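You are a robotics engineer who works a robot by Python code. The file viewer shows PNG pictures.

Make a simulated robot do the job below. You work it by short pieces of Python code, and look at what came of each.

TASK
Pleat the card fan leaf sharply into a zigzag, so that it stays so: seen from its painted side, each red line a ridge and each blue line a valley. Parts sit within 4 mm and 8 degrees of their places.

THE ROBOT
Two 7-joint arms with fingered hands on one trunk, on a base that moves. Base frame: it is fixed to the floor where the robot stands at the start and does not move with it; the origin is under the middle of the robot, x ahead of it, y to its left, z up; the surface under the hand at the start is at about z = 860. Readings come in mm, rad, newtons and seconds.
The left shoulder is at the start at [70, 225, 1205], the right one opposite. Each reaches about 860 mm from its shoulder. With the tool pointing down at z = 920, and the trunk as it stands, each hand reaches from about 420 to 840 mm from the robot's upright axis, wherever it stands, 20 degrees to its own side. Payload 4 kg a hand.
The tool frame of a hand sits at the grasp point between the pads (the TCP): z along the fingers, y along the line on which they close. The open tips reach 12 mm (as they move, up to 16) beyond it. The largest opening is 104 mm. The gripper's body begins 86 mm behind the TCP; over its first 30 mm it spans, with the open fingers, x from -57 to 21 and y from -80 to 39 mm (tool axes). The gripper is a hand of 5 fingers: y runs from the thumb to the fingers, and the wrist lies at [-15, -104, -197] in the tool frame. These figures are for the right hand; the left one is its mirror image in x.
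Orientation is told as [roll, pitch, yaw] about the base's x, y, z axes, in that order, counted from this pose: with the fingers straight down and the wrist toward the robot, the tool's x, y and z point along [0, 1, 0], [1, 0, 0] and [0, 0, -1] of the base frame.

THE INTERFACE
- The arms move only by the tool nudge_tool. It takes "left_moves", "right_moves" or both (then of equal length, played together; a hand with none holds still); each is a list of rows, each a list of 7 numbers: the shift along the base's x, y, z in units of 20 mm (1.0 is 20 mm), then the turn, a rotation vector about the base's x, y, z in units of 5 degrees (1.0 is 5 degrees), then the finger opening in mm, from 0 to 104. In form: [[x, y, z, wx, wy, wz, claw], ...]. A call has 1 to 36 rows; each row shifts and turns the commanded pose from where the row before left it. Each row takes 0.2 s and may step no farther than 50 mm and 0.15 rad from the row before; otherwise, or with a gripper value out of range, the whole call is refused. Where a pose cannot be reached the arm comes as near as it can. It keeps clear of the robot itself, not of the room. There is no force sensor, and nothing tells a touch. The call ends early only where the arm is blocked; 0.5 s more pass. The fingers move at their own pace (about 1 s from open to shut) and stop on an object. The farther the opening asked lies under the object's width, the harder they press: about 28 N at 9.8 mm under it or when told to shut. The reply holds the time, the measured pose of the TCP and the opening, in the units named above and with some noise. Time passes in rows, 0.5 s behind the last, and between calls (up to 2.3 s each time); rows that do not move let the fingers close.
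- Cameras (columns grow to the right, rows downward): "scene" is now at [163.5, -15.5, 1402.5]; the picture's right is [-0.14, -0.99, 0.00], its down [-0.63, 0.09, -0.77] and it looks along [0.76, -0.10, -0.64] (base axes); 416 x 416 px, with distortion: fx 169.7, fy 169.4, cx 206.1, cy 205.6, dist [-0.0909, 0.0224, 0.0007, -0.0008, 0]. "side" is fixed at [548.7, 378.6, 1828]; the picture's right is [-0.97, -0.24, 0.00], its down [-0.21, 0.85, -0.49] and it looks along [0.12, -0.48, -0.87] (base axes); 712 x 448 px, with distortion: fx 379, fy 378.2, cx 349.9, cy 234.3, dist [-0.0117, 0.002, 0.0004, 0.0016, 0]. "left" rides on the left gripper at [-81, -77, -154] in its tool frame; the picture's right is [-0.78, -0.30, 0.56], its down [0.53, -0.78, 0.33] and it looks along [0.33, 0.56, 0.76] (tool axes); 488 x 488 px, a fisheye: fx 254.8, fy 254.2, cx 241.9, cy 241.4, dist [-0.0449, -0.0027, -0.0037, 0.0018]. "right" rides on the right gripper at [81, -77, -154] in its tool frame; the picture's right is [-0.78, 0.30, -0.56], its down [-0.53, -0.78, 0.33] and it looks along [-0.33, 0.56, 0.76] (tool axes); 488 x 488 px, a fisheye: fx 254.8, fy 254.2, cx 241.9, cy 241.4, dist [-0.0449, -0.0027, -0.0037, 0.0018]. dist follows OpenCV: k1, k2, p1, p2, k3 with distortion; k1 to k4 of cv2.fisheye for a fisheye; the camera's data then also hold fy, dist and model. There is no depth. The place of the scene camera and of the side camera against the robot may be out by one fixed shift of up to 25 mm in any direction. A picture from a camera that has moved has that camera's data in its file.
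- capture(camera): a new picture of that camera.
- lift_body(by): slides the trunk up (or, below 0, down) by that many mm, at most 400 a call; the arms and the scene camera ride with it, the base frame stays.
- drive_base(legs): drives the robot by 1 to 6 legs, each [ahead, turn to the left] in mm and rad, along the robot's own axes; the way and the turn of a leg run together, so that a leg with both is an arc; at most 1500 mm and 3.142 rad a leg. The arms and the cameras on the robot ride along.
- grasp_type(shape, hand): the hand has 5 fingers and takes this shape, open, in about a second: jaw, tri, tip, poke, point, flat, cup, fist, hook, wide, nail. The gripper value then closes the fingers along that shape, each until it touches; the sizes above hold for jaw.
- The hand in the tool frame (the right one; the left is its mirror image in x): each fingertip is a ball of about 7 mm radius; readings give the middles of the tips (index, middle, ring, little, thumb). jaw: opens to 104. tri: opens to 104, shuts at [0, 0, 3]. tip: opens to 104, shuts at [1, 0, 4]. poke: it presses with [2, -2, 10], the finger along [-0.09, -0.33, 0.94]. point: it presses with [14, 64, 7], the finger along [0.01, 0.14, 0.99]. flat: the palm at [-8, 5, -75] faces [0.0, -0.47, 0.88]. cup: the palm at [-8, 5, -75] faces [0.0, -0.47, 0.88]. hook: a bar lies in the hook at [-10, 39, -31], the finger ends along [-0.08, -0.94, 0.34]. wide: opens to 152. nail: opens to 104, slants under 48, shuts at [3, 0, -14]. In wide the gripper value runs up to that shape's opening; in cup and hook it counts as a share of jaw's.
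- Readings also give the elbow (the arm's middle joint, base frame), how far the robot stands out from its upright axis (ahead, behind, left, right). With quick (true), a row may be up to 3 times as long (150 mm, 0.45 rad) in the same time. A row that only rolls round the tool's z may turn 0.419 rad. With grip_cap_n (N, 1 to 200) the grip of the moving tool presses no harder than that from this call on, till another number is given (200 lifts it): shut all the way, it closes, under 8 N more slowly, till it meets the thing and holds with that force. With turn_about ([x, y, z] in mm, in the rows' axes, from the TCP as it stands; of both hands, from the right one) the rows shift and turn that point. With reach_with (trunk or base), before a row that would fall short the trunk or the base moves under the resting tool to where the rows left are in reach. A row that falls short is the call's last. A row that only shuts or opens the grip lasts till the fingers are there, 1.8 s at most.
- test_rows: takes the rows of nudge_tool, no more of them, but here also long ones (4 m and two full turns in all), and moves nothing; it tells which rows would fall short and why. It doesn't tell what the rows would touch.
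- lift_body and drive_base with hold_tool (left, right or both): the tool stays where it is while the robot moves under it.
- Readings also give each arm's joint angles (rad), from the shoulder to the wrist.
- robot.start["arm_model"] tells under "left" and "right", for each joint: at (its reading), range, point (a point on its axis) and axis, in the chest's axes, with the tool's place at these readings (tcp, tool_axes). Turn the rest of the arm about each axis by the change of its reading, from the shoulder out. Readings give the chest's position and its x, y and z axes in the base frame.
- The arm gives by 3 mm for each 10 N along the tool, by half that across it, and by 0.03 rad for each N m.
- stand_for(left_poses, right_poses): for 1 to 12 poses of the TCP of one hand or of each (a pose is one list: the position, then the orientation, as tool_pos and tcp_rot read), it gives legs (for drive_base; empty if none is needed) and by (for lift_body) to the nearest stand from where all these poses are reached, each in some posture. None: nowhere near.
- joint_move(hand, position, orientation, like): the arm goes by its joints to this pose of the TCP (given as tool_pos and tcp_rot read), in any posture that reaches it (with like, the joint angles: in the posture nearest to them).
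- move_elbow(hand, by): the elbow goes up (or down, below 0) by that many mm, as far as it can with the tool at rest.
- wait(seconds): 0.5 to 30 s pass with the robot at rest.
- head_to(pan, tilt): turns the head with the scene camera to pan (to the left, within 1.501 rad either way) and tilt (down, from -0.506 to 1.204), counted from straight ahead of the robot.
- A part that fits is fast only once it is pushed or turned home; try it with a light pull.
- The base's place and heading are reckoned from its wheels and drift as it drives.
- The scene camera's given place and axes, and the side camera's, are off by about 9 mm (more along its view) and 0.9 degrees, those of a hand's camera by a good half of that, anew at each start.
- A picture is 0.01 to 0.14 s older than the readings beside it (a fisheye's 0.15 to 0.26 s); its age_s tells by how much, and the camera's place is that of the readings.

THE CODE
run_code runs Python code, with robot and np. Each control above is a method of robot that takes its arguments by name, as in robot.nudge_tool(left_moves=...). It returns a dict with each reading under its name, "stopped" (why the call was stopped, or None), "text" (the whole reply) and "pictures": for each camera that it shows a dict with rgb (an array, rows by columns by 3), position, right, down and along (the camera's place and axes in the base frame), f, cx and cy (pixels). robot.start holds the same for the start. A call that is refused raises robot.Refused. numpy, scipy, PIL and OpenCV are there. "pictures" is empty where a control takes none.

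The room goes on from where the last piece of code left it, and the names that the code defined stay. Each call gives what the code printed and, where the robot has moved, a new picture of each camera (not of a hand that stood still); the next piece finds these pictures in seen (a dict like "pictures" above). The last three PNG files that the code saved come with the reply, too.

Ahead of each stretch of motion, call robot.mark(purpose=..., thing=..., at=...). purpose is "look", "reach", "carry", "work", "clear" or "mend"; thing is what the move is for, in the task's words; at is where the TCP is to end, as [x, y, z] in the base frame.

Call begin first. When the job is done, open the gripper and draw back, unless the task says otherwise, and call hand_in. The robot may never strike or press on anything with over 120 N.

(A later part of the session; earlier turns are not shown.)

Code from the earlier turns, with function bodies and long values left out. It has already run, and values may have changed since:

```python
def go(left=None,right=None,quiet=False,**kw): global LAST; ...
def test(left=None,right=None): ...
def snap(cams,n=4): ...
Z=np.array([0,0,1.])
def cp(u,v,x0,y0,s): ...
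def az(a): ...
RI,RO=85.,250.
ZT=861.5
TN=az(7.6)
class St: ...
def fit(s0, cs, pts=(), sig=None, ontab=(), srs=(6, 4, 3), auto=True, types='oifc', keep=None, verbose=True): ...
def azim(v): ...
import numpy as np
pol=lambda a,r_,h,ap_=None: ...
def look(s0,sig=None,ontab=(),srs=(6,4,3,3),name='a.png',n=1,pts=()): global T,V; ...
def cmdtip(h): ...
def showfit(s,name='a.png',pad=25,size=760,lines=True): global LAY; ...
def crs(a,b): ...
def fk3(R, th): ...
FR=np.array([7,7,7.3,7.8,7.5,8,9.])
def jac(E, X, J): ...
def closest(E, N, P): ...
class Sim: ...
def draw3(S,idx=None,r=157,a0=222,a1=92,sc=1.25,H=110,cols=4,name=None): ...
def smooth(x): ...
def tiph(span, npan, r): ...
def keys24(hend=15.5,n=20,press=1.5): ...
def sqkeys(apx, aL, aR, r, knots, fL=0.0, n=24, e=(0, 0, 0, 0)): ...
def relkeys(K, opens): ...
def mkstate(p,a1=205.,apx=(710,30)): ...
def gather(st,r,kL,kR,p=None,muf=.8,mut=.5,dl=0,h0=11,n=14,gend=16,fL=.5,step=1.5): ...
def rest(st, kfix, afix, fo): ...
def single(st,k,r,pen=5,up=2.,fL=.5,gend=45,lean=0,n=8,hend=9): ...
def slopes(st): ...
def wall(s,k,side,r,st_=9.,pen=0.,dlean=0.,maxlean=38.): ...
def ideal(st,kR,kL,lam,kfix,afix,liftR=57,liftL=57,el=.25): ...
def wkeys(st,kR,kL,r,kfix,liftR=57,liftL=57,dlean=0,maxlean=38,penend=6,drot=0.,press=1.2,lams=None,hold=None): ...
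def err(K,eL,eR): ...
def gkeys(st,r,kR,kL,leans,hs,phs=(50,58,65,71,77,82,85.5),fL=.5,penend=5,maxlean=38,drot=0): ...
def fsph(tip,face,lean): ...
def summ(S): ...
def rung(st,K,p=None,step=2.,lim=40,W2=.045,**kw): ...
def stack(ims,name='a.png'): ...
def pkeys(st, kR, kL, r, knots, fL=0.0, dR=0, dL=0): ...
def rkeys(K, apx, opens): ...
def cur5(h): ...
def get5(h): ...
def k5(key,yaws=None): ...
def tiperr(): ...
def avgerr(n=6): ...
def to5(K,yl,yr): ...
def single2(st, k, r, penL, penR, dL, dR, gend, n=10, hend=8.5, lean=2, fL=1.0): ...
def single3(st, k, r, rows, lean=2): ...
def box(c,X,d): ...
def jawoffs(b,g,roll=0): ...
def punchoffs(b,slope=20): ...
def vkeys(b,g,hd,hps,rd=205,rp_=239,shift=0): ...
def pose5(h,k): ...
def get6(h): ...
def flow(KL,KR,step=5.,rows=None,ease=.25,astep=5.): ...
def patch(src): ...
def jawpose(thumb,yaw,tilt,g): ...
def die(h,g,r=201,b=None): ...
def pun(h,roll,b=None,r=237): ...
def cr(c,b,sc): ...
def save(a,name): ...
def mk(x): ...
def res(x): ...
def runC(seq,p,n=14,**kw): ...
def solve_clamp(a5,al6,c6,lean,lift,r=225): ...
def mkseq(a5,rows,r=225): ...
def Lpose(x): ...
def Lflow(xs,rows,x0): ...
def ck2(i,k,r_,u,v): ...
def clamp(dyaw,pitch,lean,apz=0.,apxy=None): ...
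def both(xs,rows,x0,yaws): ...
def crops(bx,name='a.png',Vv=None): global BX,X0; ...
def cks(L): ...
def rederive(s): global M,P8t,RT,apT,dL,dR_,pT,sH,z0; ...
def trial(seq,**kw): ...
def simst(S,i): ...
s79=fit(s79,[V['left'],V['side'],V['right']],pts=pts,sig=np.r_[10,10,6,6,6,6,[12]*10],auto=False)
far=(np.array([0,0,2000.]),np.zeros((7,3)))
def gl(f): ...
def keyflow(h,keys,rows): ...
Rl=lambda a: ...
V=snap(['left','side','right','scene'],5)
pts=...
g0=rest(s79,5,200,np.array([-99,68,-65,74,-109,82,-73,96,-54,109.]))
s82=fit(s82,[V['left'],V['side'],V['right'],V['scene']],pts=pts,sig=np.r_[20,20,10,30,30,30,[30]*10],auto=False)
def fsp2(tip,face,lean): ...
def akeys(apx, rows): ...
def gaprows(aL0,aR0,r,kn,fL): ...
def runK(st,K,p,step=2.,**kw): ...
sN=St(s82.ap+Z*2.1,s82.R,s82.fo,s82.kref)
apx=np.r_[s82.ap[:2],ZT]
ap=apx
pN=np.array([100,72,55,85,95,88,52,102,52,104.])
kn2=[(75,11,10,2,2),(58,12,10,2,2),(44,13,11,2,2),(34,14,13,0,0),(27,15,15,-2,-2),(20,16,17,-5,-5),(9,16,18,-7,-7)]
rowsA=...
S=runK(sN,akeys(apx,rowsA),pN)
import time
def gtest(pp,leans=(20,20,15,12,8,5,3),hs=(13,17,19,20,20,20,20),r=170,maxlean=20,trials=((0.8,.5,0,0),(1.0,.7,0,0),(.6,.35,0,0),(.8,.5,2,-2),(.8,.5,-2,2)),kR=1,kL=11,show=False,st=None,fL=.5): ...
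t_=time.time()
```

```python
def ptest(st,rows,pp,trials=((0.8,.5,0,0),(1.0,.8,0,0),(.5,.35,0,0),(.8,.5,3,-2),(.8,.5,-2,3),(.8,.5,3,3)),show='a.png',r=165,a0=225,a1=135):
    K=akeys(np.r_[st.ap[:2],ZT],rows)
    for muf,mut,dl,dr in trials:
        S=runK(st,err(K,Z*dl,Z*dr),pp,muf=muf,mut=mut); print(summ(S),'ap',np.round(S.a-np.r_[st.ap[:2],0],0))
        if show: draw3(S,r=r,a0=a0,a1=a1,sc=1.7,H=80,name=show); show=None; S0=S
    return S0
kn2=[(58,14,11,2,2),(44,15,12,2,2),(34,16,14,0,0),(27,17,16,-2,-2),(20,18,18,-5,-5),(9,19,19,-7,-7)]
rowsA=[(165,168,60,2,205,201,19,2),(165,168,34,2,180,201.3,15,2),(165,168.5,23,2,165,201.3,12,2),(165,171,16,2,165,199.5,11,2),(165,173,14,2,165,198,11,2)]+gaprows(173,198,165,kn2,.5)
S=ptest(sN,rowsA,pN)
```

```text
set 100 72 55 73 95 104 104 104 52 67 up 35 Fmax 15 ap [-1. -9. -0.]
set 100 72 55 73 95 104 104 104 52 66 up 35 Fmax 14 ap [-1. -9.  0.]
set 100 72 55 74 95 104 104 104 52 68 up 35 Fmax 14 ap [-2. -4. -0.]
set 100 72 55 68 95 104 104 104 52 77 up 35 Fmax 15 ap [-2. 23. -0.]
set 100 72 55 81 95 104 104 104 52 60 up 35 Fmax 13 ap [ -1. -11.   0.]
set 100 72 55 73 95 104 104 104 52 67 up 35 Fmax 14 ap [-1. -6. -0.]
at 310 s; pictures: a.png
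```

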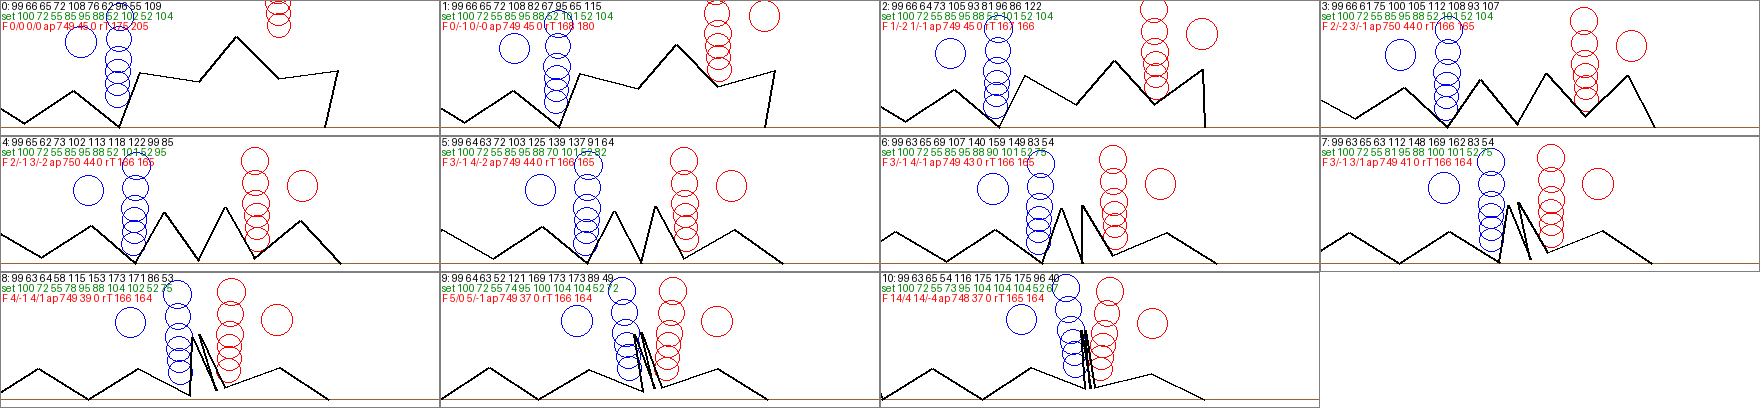

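```python
def exe(rows,yl,yr,nrows=None,dz=(-1,-1),eL=np.zeros(3),eR=np.zeros(3),apx_=None,step=5.,ease=.25):
    a_=ap if apx_ is None else apx_
    KL=[np.r_[pol(x[1],x[0],x[2]+dz[0],a_)-eL,y,8+x[3],10] for x,y in zip(rows,yl)]
    KR=[np.r_[pol(x[5],x[4],x[6]+dz[1],a_)-eR,y,8+x[7],10] for x,y in zip(rows,yr)]
    return flow(KL,KR,rows=nrows,step=step,ease=ease)
eL=np.array([1.5,-.8,.8]); eR=np.array([.3,-.5,0.5])
PL,PR=exe([(172,168.5,66,2,205,201.3,20,2)]+rowsA[1:3],[-100,-100,-100],[107,108,108],nrows=[4,4,4],eL=eL,eR=eR,ease=0)
test(PL,PR)
robot.mark(purpose='reach',thing='card fan leaf',at=[float(x) for x in PL[-1][0]])
go(PL,PR); tiperr()
s83=look(simst(S,2),sig=np.r_[6,6,2,4,4,4,[8]*10],n=2)
```

```text
left pos [612.1 139.3 896.6] rpy [   9.5    9.9 -100. ] grip 0.0 err [ 0.5  0.3 -0.3] [-0.1  0.5  0.1] q [ 1.5   0.59 -1.4   1.29  1.82 -1.32 -1.14]
right pos [627.7 -69.3 885.6] rpy [-10.1  10.2 108.3] grip 95.9 err [ 0.1 -2.5  2.5] [-0.1 -0.2  0.4] q [ 1.26  0.28 -0.92  1.1   1.42 -1.6  -1.26]
tip err {'left': [0.8, 1.0, -0.1], 'right': [0.0, -2.4, 0.2]} dist 97.5
apex [750.2  46.  861. ] edge_d 277.9 folds [-103.3   68.2  -67.6   75.5 -108.6   90.8  -67.    96.5  -90.4  122.8]
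 azim [-115.4 -120.2 -129.9 -140.1 -150.  -158.9 -163.8 -174.7  176.   169.5  159.2  159.6]
 z_out [ 48.3   0.7  31.8   3.7  33.2  -1.6  46.1  23.8  57.1  13.3  40.7 -11.5]
 z_in [16.1 -0.1 10.5  0.9 11.  -0.9 15.4  7.8 19.1  4.2 13.5 -4.2]
 d_out [144.4 124.5  95.1  66.7  48.9  34.7  35.   29.2  39.6  40.6  60.9  57.3]
 sd folds [1.6 2.1 2.5 1.5 1.7 1.  1.6 2.1 2.9 8. ] rms 0.69 [16, 45, 32]
r 168 az 168.0 h 21.1 ['P9 n=10.3 s0=26.8 s1=8.2', 'P10 n=8.1 s0=10.3 s1=24.8']
r 167 az 201.8 h 10.7 ['P5 n=7.3 s0=25.3 s1=9.6', 'P6 n=6.7 s0=10.0 s1=24.8']
at 313 s; pictures: scene, right, left, side, a.png
```

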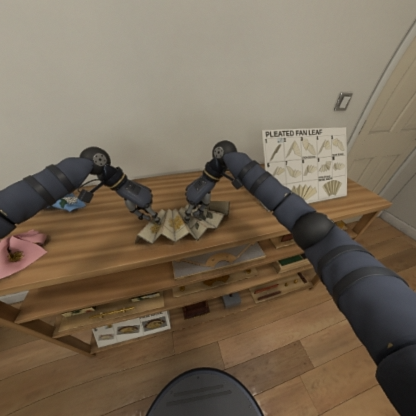

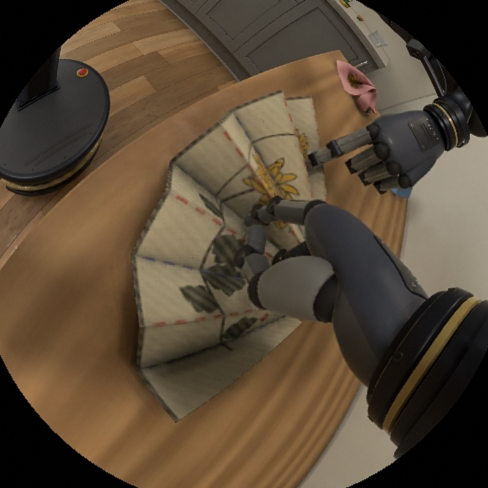

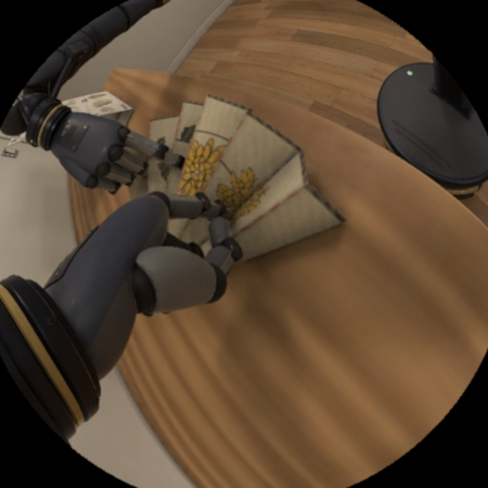

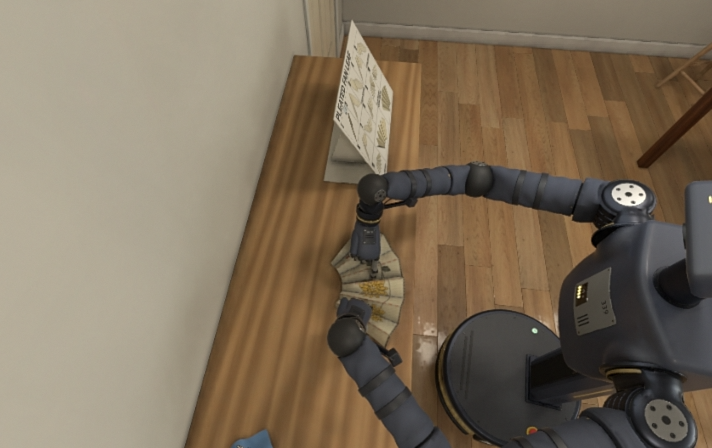

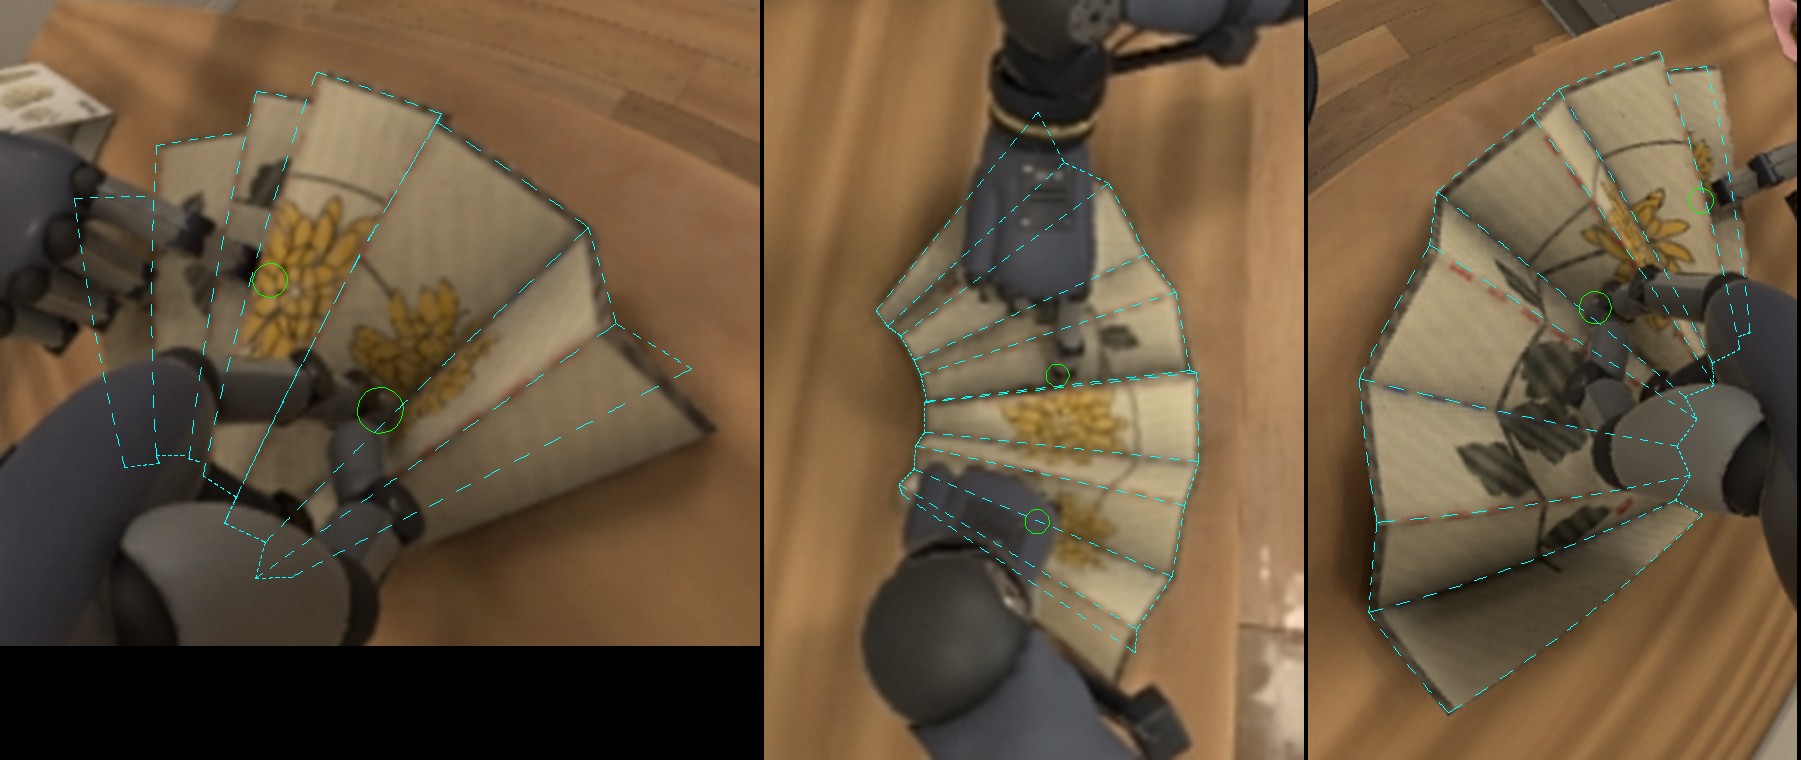

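```python
eL=np.array([1.,.3,.3]); eR=np.array([.2,-1.8,0.3])
kn2=[(58,13,11,2,2),(44,14,12,2,2),(34,15,14,0,0),(27,16,16,-2,-2),(20,17,18,-5,-5),(9,17.5,19,-7,-7)]
rowsB=[(165,171,15,2,165,199.5,11,2),(165,173,13,2,165,198,11,2)]+gaprows(173,198,165,kn2,.5)
PL,PR=exe(rowsB,np.linspace(-98,-85,8),np.linspace(107,95,8),nrows=[3,2,2,2,2,2,2,3],eL=eL,eR=eR,ease=0)
test(PL,PR)
robot.mark(purpose='work',thing='card fan leaf',at=[float(x) for x in PL[-1][0]])
go(PL,PR); tiperr()
S=runK(sN,akeys(apx,rowsA[:3]+rowsB),pN,muf=.8,mut=.35)
s84=look(S.st(),sig=np.r_[10,10,2,6,6,6,[8]*10],n=2)
```

```text
left pos [592.6  99.2 883.1] rpy [  9.6   1.1 -85.1] grip 95.8 err [-0.6 -0.   1. ] [ 0.1  0.4 -0.1] q [ 1.42  0.66 -1.37  1.5   1.74 -1.08 -0.78]
right pos [605.  -37.2 882.3] rpy [-10.1   1.1  95.1] grip 95.9 err [ 0.3 -4.2  1.8] [-0.1 -0.1  0.1] q [ 1.14  0.33 -0.84  1.32  1.39 -1.46 -0.94]
tip err {'left': [0.4, 6.0, 0.4], 'right': [1.9, -8.0, -1.8]} dist 21.1
apex [743.4  50.3 861.5] edge_d 271.7 folds [ -98.9   65.8  -64.5   57.2 -117.2  167.8 -180.6  178.5  -95.    48.4]
 azim [-125.8 -131.2 -141.  -151.3 -161.4 -172.3 -171.9 -174.8 -171.8 -175.1  173.6  163.1]
 z_out [43.7 -2.9 27.1 -0.2 28.   5.6 57.5  7.1 57.3  7.4 25.5  0.2]
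 z_in [14.9 -1.   9.2 -0.1  9.5  1.9 19.5  2.4 19.5  2.5  8.7  0. ]
 d_out [102.6  83.7  59.5  38.5  27.8  21.8  28.4  22.   28.4  22.1  30.3  44.2]
 sd folds [1.4 1.7 2.1 2.8 1.7 2.8 1.5 2.9 3.4 7. ] rms 0.82 [26, 38, 28]
r 160 az 183.6 h 16.6 ['P6 n=-11.8 s0=12.7 s1=20.7', 'P7 n=7.2 s0=22.7 s1=10.7', 'P8 n=-7.3 s0=10.6 s1=22.8', 'P9 n=6.7 s0=23.0 s1=10.5', 'P10 n=9.8 s0=7.6 s1=25.8']
r 160 az 191.2 h 15.9 ['P5 n=7.0 s0=19.3 s1=14.0', 'P6 n=9.3 s0=12.6 s1=20.7', 'P7 n=-13.5 s0=18.3 s1=15.0', 'P8 n=13.3 s0=15.2 s1=18.1', 'P9 n=-13.8 s0=17.8 s1=15.5']
at 317 s; pictures: scene, right, left, side, a.png
```

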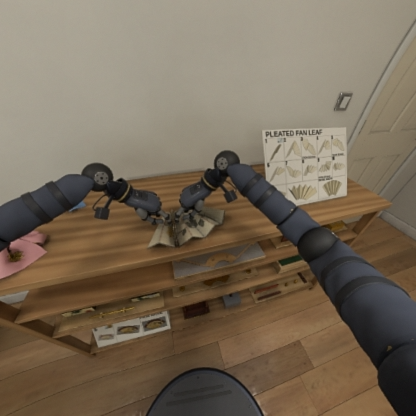

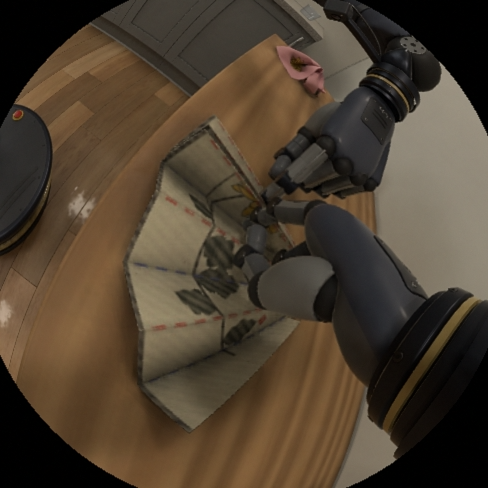

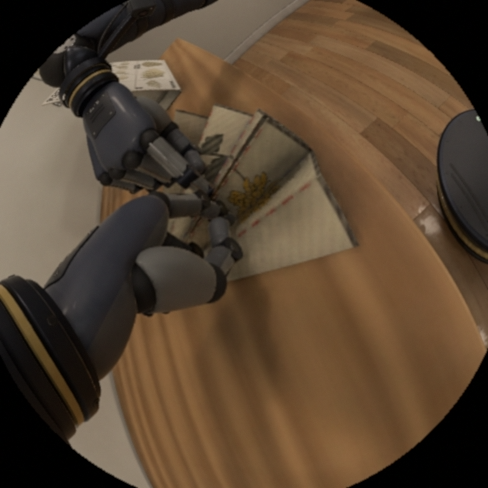

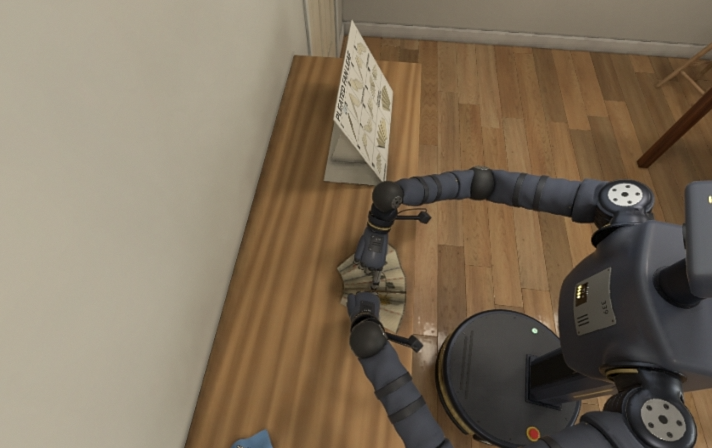

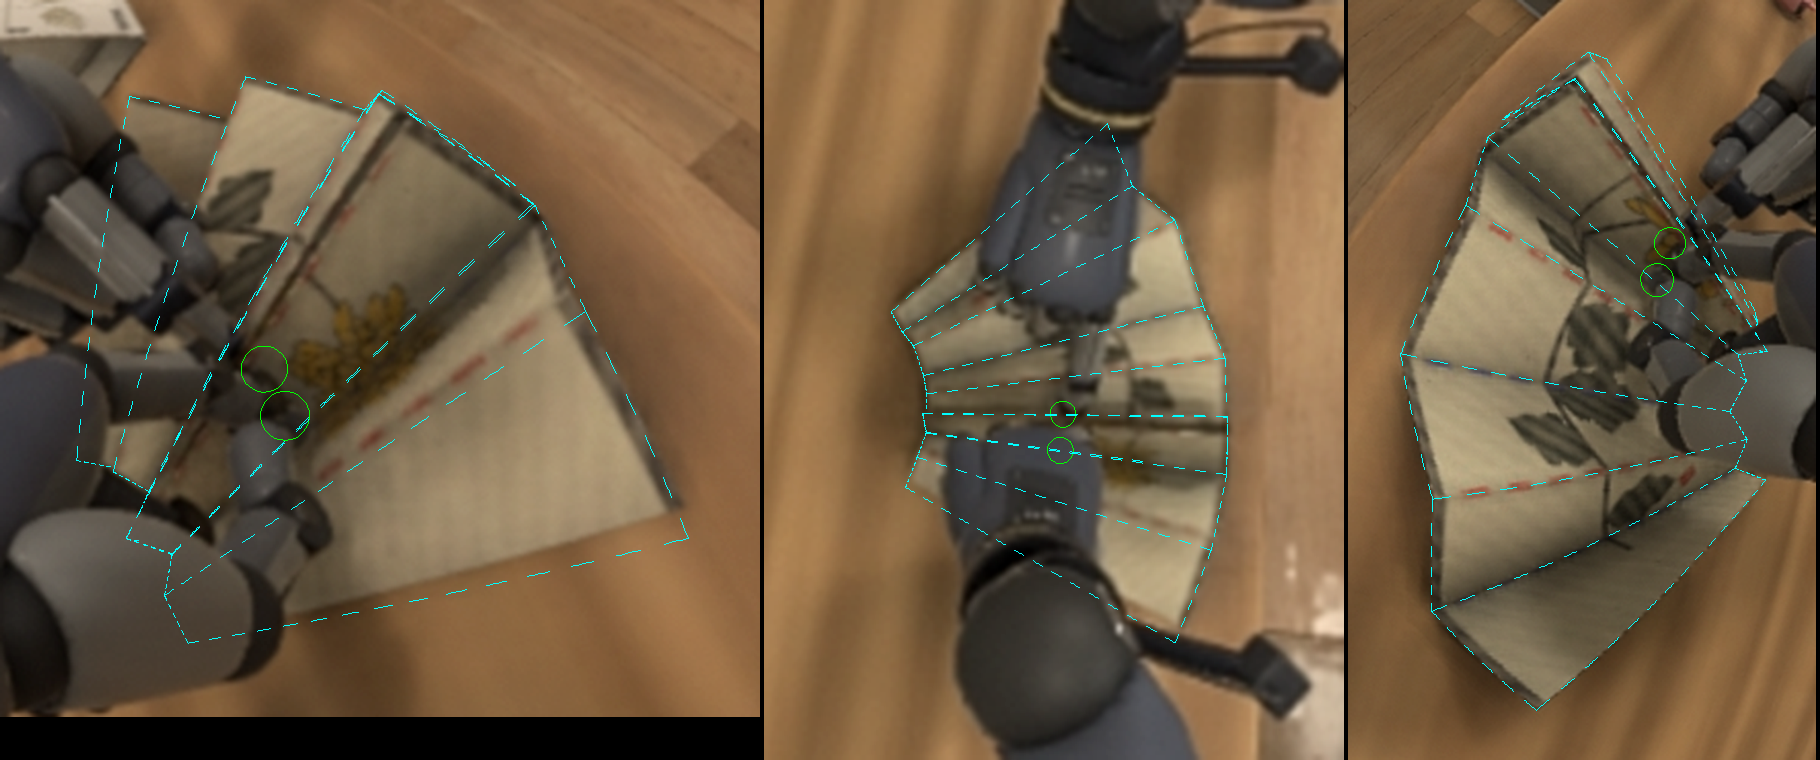

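```python
sh=TN*32 if len(TN)==3 else np.r_[TN,0]*32
kl,kr=get6('left'),get6('right')
PL,PR=flow([np.r_[kl[:3]+sh,kl[3:]]],[np.r_[kr[:3]+sh,kr[3:]]],rows=[12],ease=.25)
ap2=np.r_[s84.ap[:2],ZT]+sh
mid=azim((cmdtip('left')+cmdtip('right'))/2+sh-ap2)%360; rr_=np.linalg.norm(((cmdtip('left')+cmdtip('right'))/2+sh-ap2)[:2]); print(mid,rr_)
rel=[(rr_,mid-np.degrees(g/2/rr_),h,l,rr_,mid+np.degrees(g/2/rr_),h,l) for g,h,l in [(24,18,-4),(48,18,0),(74,19,2),(90,22,2)]]
robot.mark(purpose='work',thing='card fan leaf',at=[float(x) for x in PL[-1][0]])
go(PL,PR); tiperr()
PL,PR=exe(rel,[-85,-88,-92,-96],[96,99,102,104],nrows=[3,3,3,2],eL=eL,eR=eR,ease=0,apx_=ap2)
robot.mark(purpose='clear',thing='card fan leaf',at=[float(x) for x in PL[-1][0]])
go(PL,PR); tiperr()
g0=rest(St(ap2,s84.R,s84.fo,s84.kref),7,mid,np.array([-99,65,-66,68,-90,100,-100,100,-75,62.]))
s85=look(g0,sig=np.r_[10,10,2,4,4,8,[10]*10],n=2,srs=(10,8,6,4,3))
```

```text
187.0099813080445 159.86309474236222
left pos [625.  108.  881.1] rpy [  9.6   1.2 -85.1] grip 95.8 err [ 0.1  4.5 -1. ] [ 0.2  0.4 -0.1] q [ 1.43  0.6  -1.38  1.33  1.79 -1.11 -0.9 ]
right pos [637.6 -36.6 883.4] rpy [-10.1   1.5  95.1] grip 0.0 err [ 1.2 -7.8  2.9] [-0.5 -0.1  0.1] q [ 1.2   0.26 -0.85  1.12  1.39 -1.46 -1.05]
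tip err {'left': [1.8, 5.8, -0.7], 'right': [0.9, -7.4, 0.2]} dist 20.2
left pos [636.5 140.  896.3] rpy [ 10.   10.1 -95.7] grip 95.8 err [-1.  -0.5 -0.1] [ 0.1 -0.   0.3] q [ 1.5   0.53 -1.39  1.18  1.8  -1.32 -1.13]
right pos [656.5 -64.5 896.3] rpy [ -9.9  10.  104.1] grip 0.0 err [ 0.4 -2.7  3. ] [-0.   0.1  0.1] q [ 1.32  0.2  -0.9   0.92  1.39 -1.59 -1.28]
tip err {'left': [1.1, 0.5, 1.4], 'right': [0.5, -0.8, 0.2]} dist 88.1
apex [769.7  51.8 862.4] edge_d 298.0 folds [-104.9   68.6  -64.9   74.5  -96.4  103.7 -109.7  102.4  -70.7   78. ]
 azim [-115.9 -120.9 -130.2 -140.6 -150.5 -159.7 -166.5 -174.4  179.6  170.8  160.   152.7]
 z_out [44.1 -3.2 30.   3.9 33.5 -0.6 42.2  2.7 47.7 11.9 35.1 -6.4]
 z_in [15.6 -0.5 10.8  2.  12.   0.4 15.   1.5 16.8  4.7 12.5 -1.6]
 d_out [162.2 142.3 114.   85.4  67.9  54.1  52.7  48.1  54.8  58.9  78.5  93.1]
 sd folds [2.  3.6 2.6 2.  2.3 1.8 1.9 3.  4.1 2.2] rms 0.78 [23, 41, 19]
r 156 az 169.5 h 22.1 ['P9 n=12.8 s0=25.1 s1=7.5', 'P10 n=11.3 s0=9.6 s1=23.0']
r 154 az 202.7 h 20.9 ['P5 n=11.6 s0=13.7 s1=18.5']
at 323 s; pictures: scene, right, left, side, a.png
```

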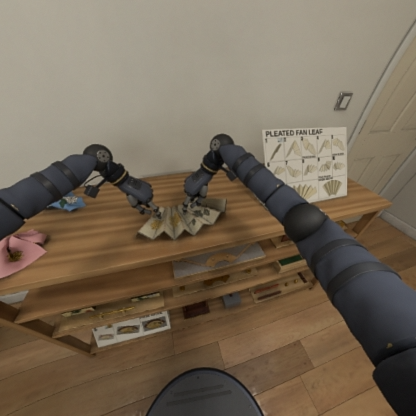

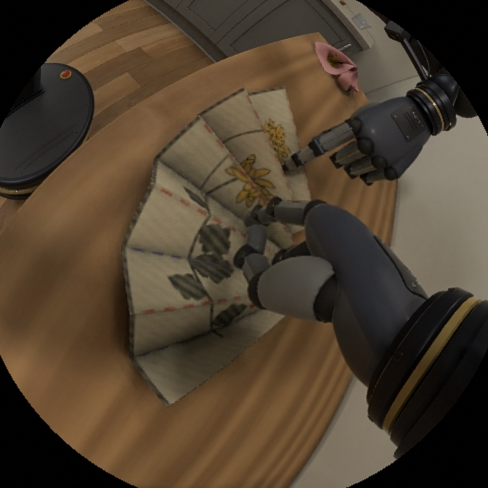

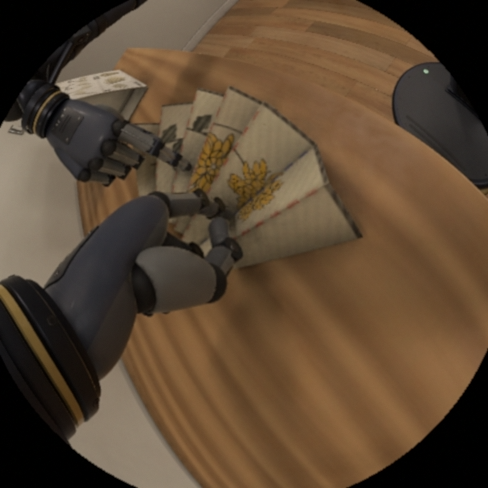

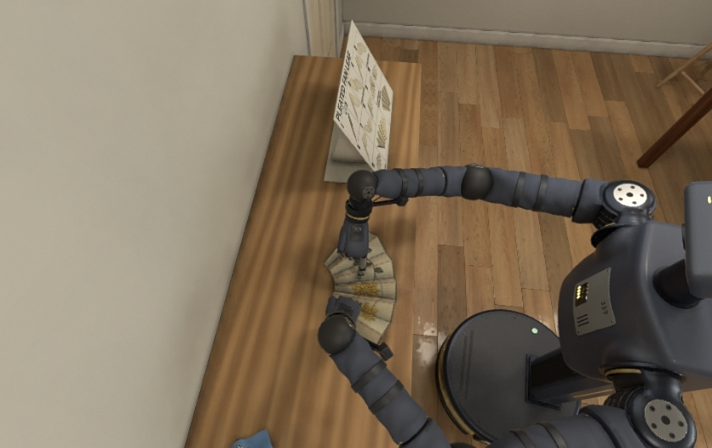

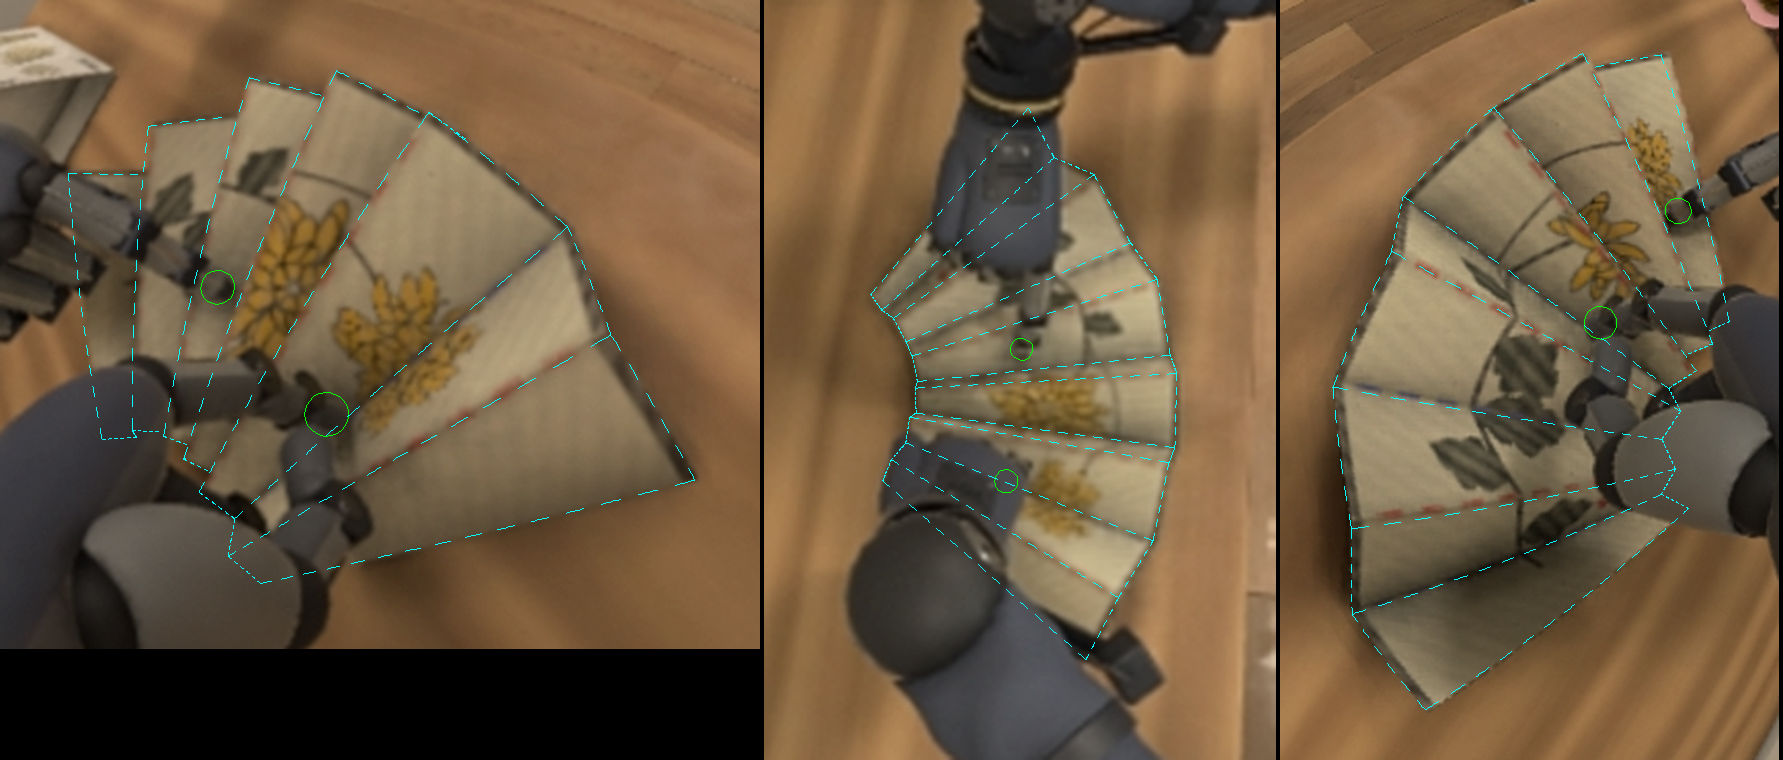

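```python
V=snap(['left','side','right'],6)
s85=fit(s85,[V['left'],V['side'],V['right']],sig=np.r_[5,5,2,3,3,3,[6]*10],srs=(4,3,3),ontab=(1,11)); s85.V=V
sN=St(s85.ap,s85.R,s85.fo,s85.kref); ap=apx=np.r_[s85.ap[:2],ZT]
pN=np.array([100,72,58,78,95,103,105,103,62,78.])
S0=Sim(sN,(far,far),p=pN.copy())
for i in range(20): S0.step((far,far),1)
sN=S0.st(); print(np.round(sN.fo))
print('\n'.join(gtest(pN,st=sN,show=True)))
```

```text
apex [769.1  52.8 861.9] edge_d 297.5 folds [-101.7   68.1  -69.4   79.8  -99.3  103.7 -109.2  100.2  -72.    80.7]
 azim [-115.9 -121.3 -130.8 -141.1 -150.6 -159.4 -166.2 -174.2  179.8  170.7  160.2  152.8]
 z_out [46.3 -0.4 31.6  4.6 36.4  0.7 43.8  4.6 49.5 15.2 40.9 -0.3]
 z_in [16.   0.2 11.   1.8 12.7  0.5 15.2  1.8 17.1  5.5 14.2  0.2]
 d_out [161.8 140.5 112.   83.9  67.7  53.9  52.7  47.7  54.7  58.7  78.5  92.2]
 sd folds [1.5 1.7 2.  1.4 1.6 1.7 1.7 2.6 3.4 2. ] rms 0.59 [17, 41, 27]
[ -99.   70.  -61.   75.  -96.  100. -110.   96.  -68.   75.]
set 100 104 104 104 104 104 104 104 104 100 up 14 Fmax 6
set 100 104 104 104 104 104 104 104 104 99 up 15 Fmax 6
set 100 72 58 78 95 103 80 101 62 78 up 70 Fmax 2
set 100 72 58 78 95 103 93 104 62 78 up 59 Fmax 2
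set 100 72 58 78 95 103 85 101 62 78 up 78 Fmax 2
at 323 s; pictures: a.png
```

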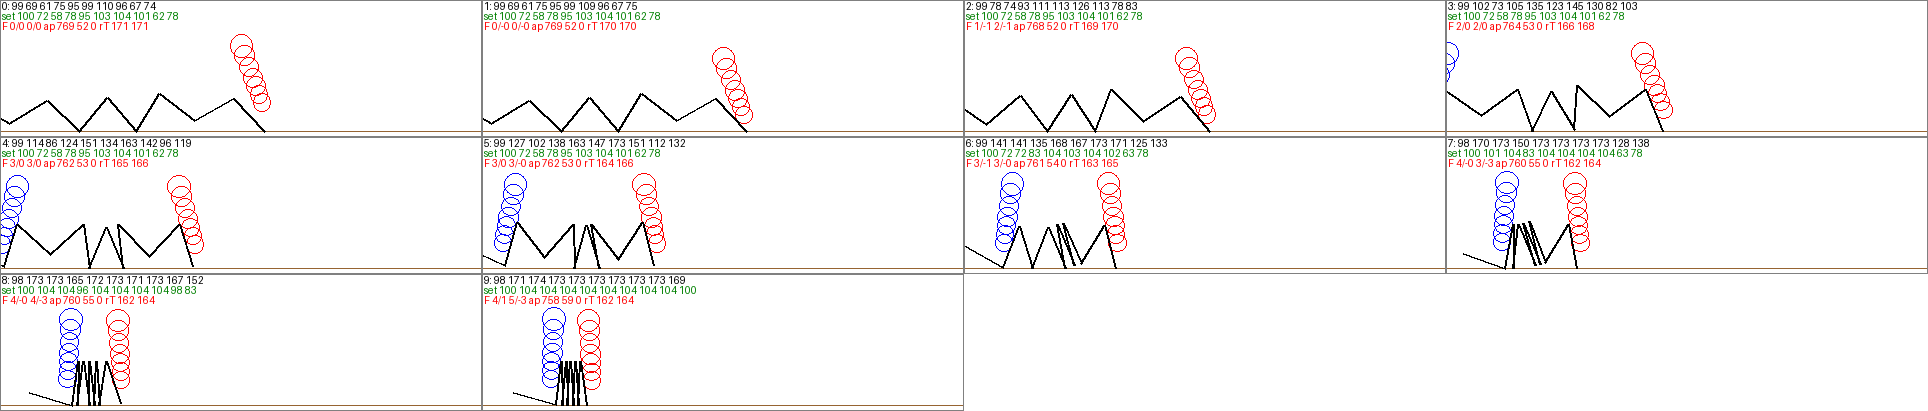

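```python
kn3=[(72,13,14,6,2),(58,14,14,4,2),(44,15,14,2,2),(34,16,15,0,0),(27,17,16,-2,-2),(20,17.5,17,-5,-5),(9,18,18,-7,-7)]
rowsA=[(165,149,40,10,165,186,40,2),(165,150,24,10,165,186,24,2),(165,152,14,10,165,186,15,2)]+gaprows(152,186,165,kn3,.9)
S=ptest(sN,rowsA,pN,a0=215,a1=135)
```

```text
set 100 72 58 78 95 91 104 104 104 104 up 10 Fmax 14 ap [-3.  7. -0.]
set 100 72 58 78 95 94 104 104 104 104 up 10 Fmax 15 ap [-3. 10.  0.]
set 100 72 58 78 95 92 104 104 104 104 up 10 Fmax 14 ap [-3.  6. -0.]
set 100 72 58 78 95 90 104 104 104 104 up 11 Fmax 13 ap [-3.  9. -0.]
set 100 72 58 78 95 92 104 104 104 104 up 10 Fmax 13 ap [-2. -1. -0.]
set 100 72 58 78 95 95 104 104 104 104 up 10 Fmax 14 ap [-2.  6.  0.]
at 323 s; pictures: a.png
```

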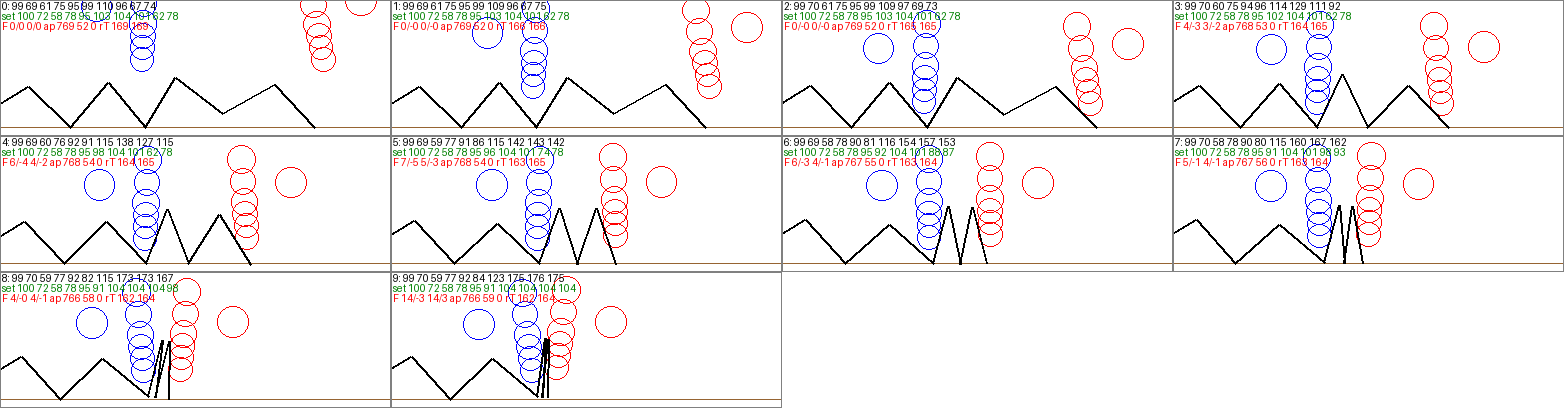

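```python
eL=np.array([1.,.3,.8]); eR=np.array([.4,-1.0,0.3])
hop=[(158,167.5,38,3,157,200.5,39,2),(162,158.5,44,6,161,192.5,45,2),(165,151,32,9,165,186.3,34,2),(165,151.5,16,10,165,186,16,2)]
PL,PR=exe(hop,[-98,-104,-109,-111],[102,98,95,94],nrows=[2,3,2,3],eL=eL,eR=eR,ease=0)
test(PL,PR)
robot.mark(purpose='reach',thing='card fan leaf',at=[float(x) for x in PL[-1][0]])
go(PL,PR); tiperr()
s86=look(s85,sig=np.r_[6,6,2,4,4,4,[8]*10],n=2)
```

```text
left pos [657.8 183.4 898.4] rpy [   9.9   18.1 -110.8] grip 95.8 err [-0.4  0.7  0.1] [0.1 0.1 0.3] q [ 1.54  0.47 -1.41  0.98  1.78 -1.49 -1.51]
right pos [620.9 -24.9 889.9] rpy [-9.9 10.2 94.2] grip 0.0 err [-1.7 -2.1  2.6] [-0.2  0.1  0.2] q [ 1.26  0.23 -0.95  1.18  1.32 -1.5  -0.91]
tip err {'left': [1.6, 1.4, 1.6], 'right': [-1.5, -0.3, -0.4]} dist 98.8
apex [768.8  52.7 862.8] edge_d 297.2 folds [-103.1   64.6  -66.6   81.  -103.   102.  -101.2   97.2  -69.5   80.9]
 azim [-116.1 -121.  -130.6 -141.2 -150.8 -159.4 -165.7 -174.3  179.   170.   159.2  152.4]
 z_out [45.6 -2.1 29.   3.9 35.6 -0.9 43.4  6.9 50.  15.1 38.1 -4.9]
 z_in [16.4  0.1 10.7  2.2 13.   0.5 15.6  3.2 17.9  6.  13.8 -0.8]
 d_out [160.6 141.3 111.9  83.4  67.1  53.7  52.5  47.4  54.8  59.3  79.7  93. ]
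 sd folds [1.7 2.2 2.4 1.2 1.7 1.1 1.5 1.2 1.5 2.5] rms 0.6 [14, 48, 43]
r 165 az 151.0 h 15.8 ['P11 n=13.8 s0=21.4 s1=13.1']
r 167 az 185.7 h 14.3 ['P7 n=6.7 s0=28.4 s1=6.4', 'P8 n=5.0 s0=7.8 s1=27.1']
at 326 s; pictures: scene, right, left, side, a.png
```

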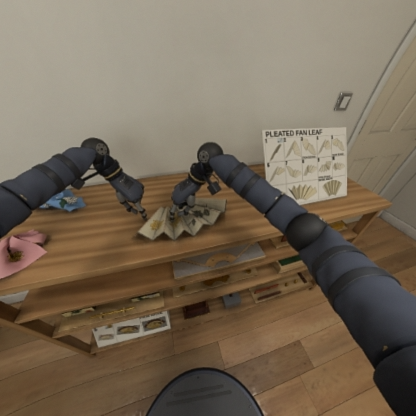

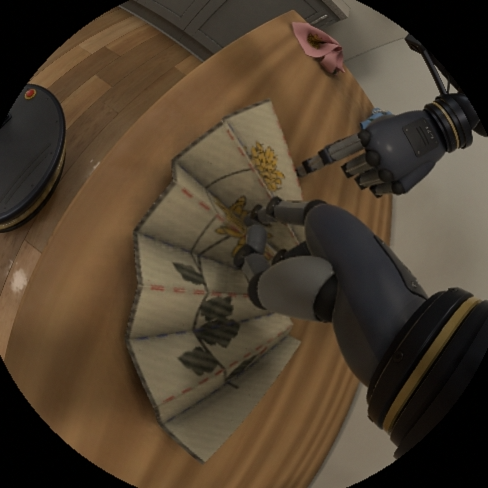

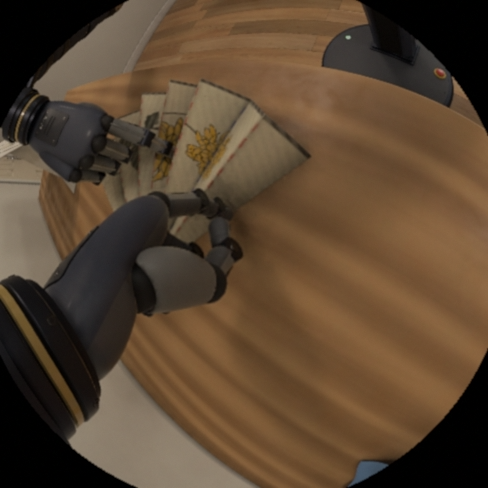

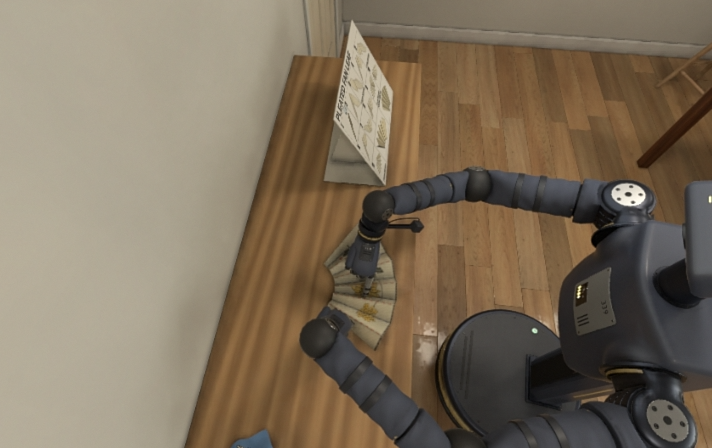

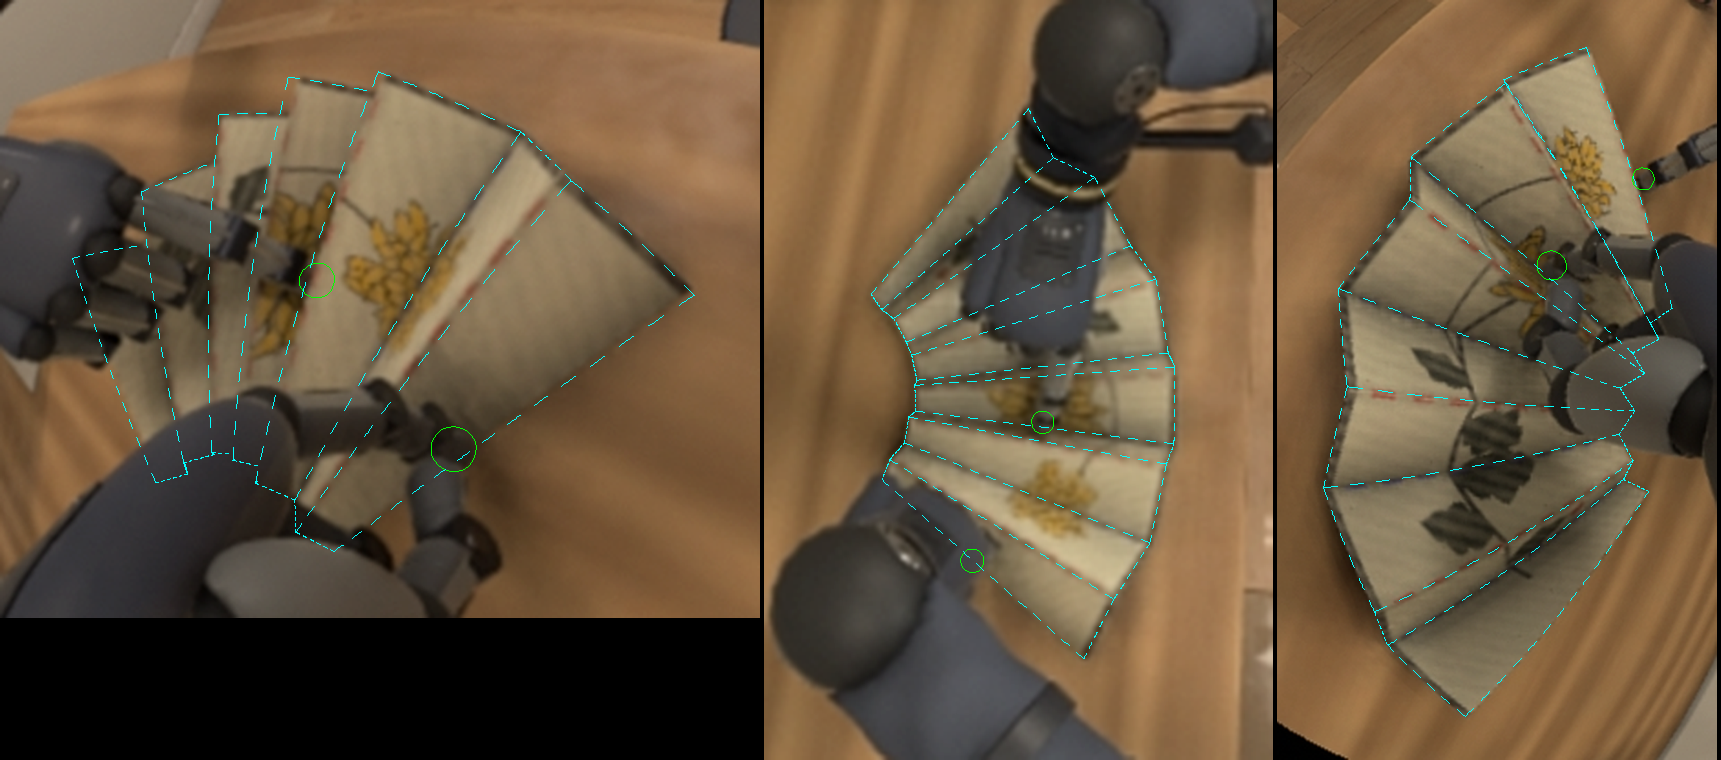

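```python
eL=np.array([1.2,.8,1.]); eR=np.array([-.5,-.8,0.])
rowsB=[(165,156,14,8,165,185.8,15,2)]+gaprows(152,186,165,kn3,.9)
PL,PR=exe(rowsB,np.linspace(-108,-89,8),np.linspace(94,91,8),nrows=[2,2,2,2,2,2,2,3],eL=eL,eR=eR,ease=0)
test(PL,PR)
robot.mark(purpose='work',thing='card fan leaf',at=[float(x) for x in PL[-1][0]])
go(PL,PR); tiperr()
s87=look(S.st(),sig=np.r_[10,10,2,6,6,6,[8]*10],n=2)
```

```text
left pos [616.6 117.5 881.5] rpy [  9.6   1.2 -88.9] grip 95.8 err [-0.   0.6 -0.4] [0.2 0.4 0.1] q [ 1.41  0.62 -1.34  1.34  1.81 -1.15 -0.98]
right pos [619.7 -21.1 881.1] rpy [-9.9  1.4 91.2] grip 96.0 err [ 0.1 -4.7  1.3] [-0.4  0.1  0.2] q [ 1.17  0.28 -0.88  1.25  1.36 -1.41 -0.9 ]
tip err {'left': [2.1, 5.7, -0.1], 'right': [0.2, -8.8, -2.1]} dist 22.0
apex [768.8  53.3 859.8] edge_d 297.3 folds [-103.6   59.8  -56.8   78.1  -88.3   91.5 -130.6  173.6 -179.9  173.4]
 azim [-114.7 -119.9 -129.3 -140.5 -150.5 -159.  -167.9 -175.6 -177.7 -177.  -177.7 -178.3]
 z_out [45.1 -1.8 31.  11.7 40.8  3.9 39.1 -0.7 50.5 -1.4 50.5 -1.4]
 z_in [14.2 -1.7  9.5  2.9 12.8  0.2 12.2 -1.3 16.1 -1.6 16.1 -1.6]
 d_out [166.1 145.  116.3  85.4  68.7  54.1  51.4  47.7  53.8  48.1  53.8  48.6]
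 sd folds [2.2 2.1 2.5 1.6 1.4 1.3 1.6 5.7 1.8 5.7] rms 0.83 [10, 27, 30]
r 165 az 178.3 h 15.9 ['P8 n=-14.4 s0=19.6 s1=14.7', 'P9 n=12.6 s0=16.2 s1=18.1', 'P10 n=-12.6 s0=18.2 s1=16.2', 'P11 n=10.7 s0=17.5 s1=16.8']
r 165 az 185.9 h 14.9 ['P7 n=6.8 s0=19.5 s1=15.1', 'P8 n=7.0 s0=15.0 s1=19.6', 'P9 n=-9.2 s0=18.7 s1=15.9', 'P10 n=9.2 s0=15.9 s1=18.7', 'P11 n=-11.3 s0=17.5 s1=17.0']
at 330 s; pictures: scene, right, left, side, a.png
```

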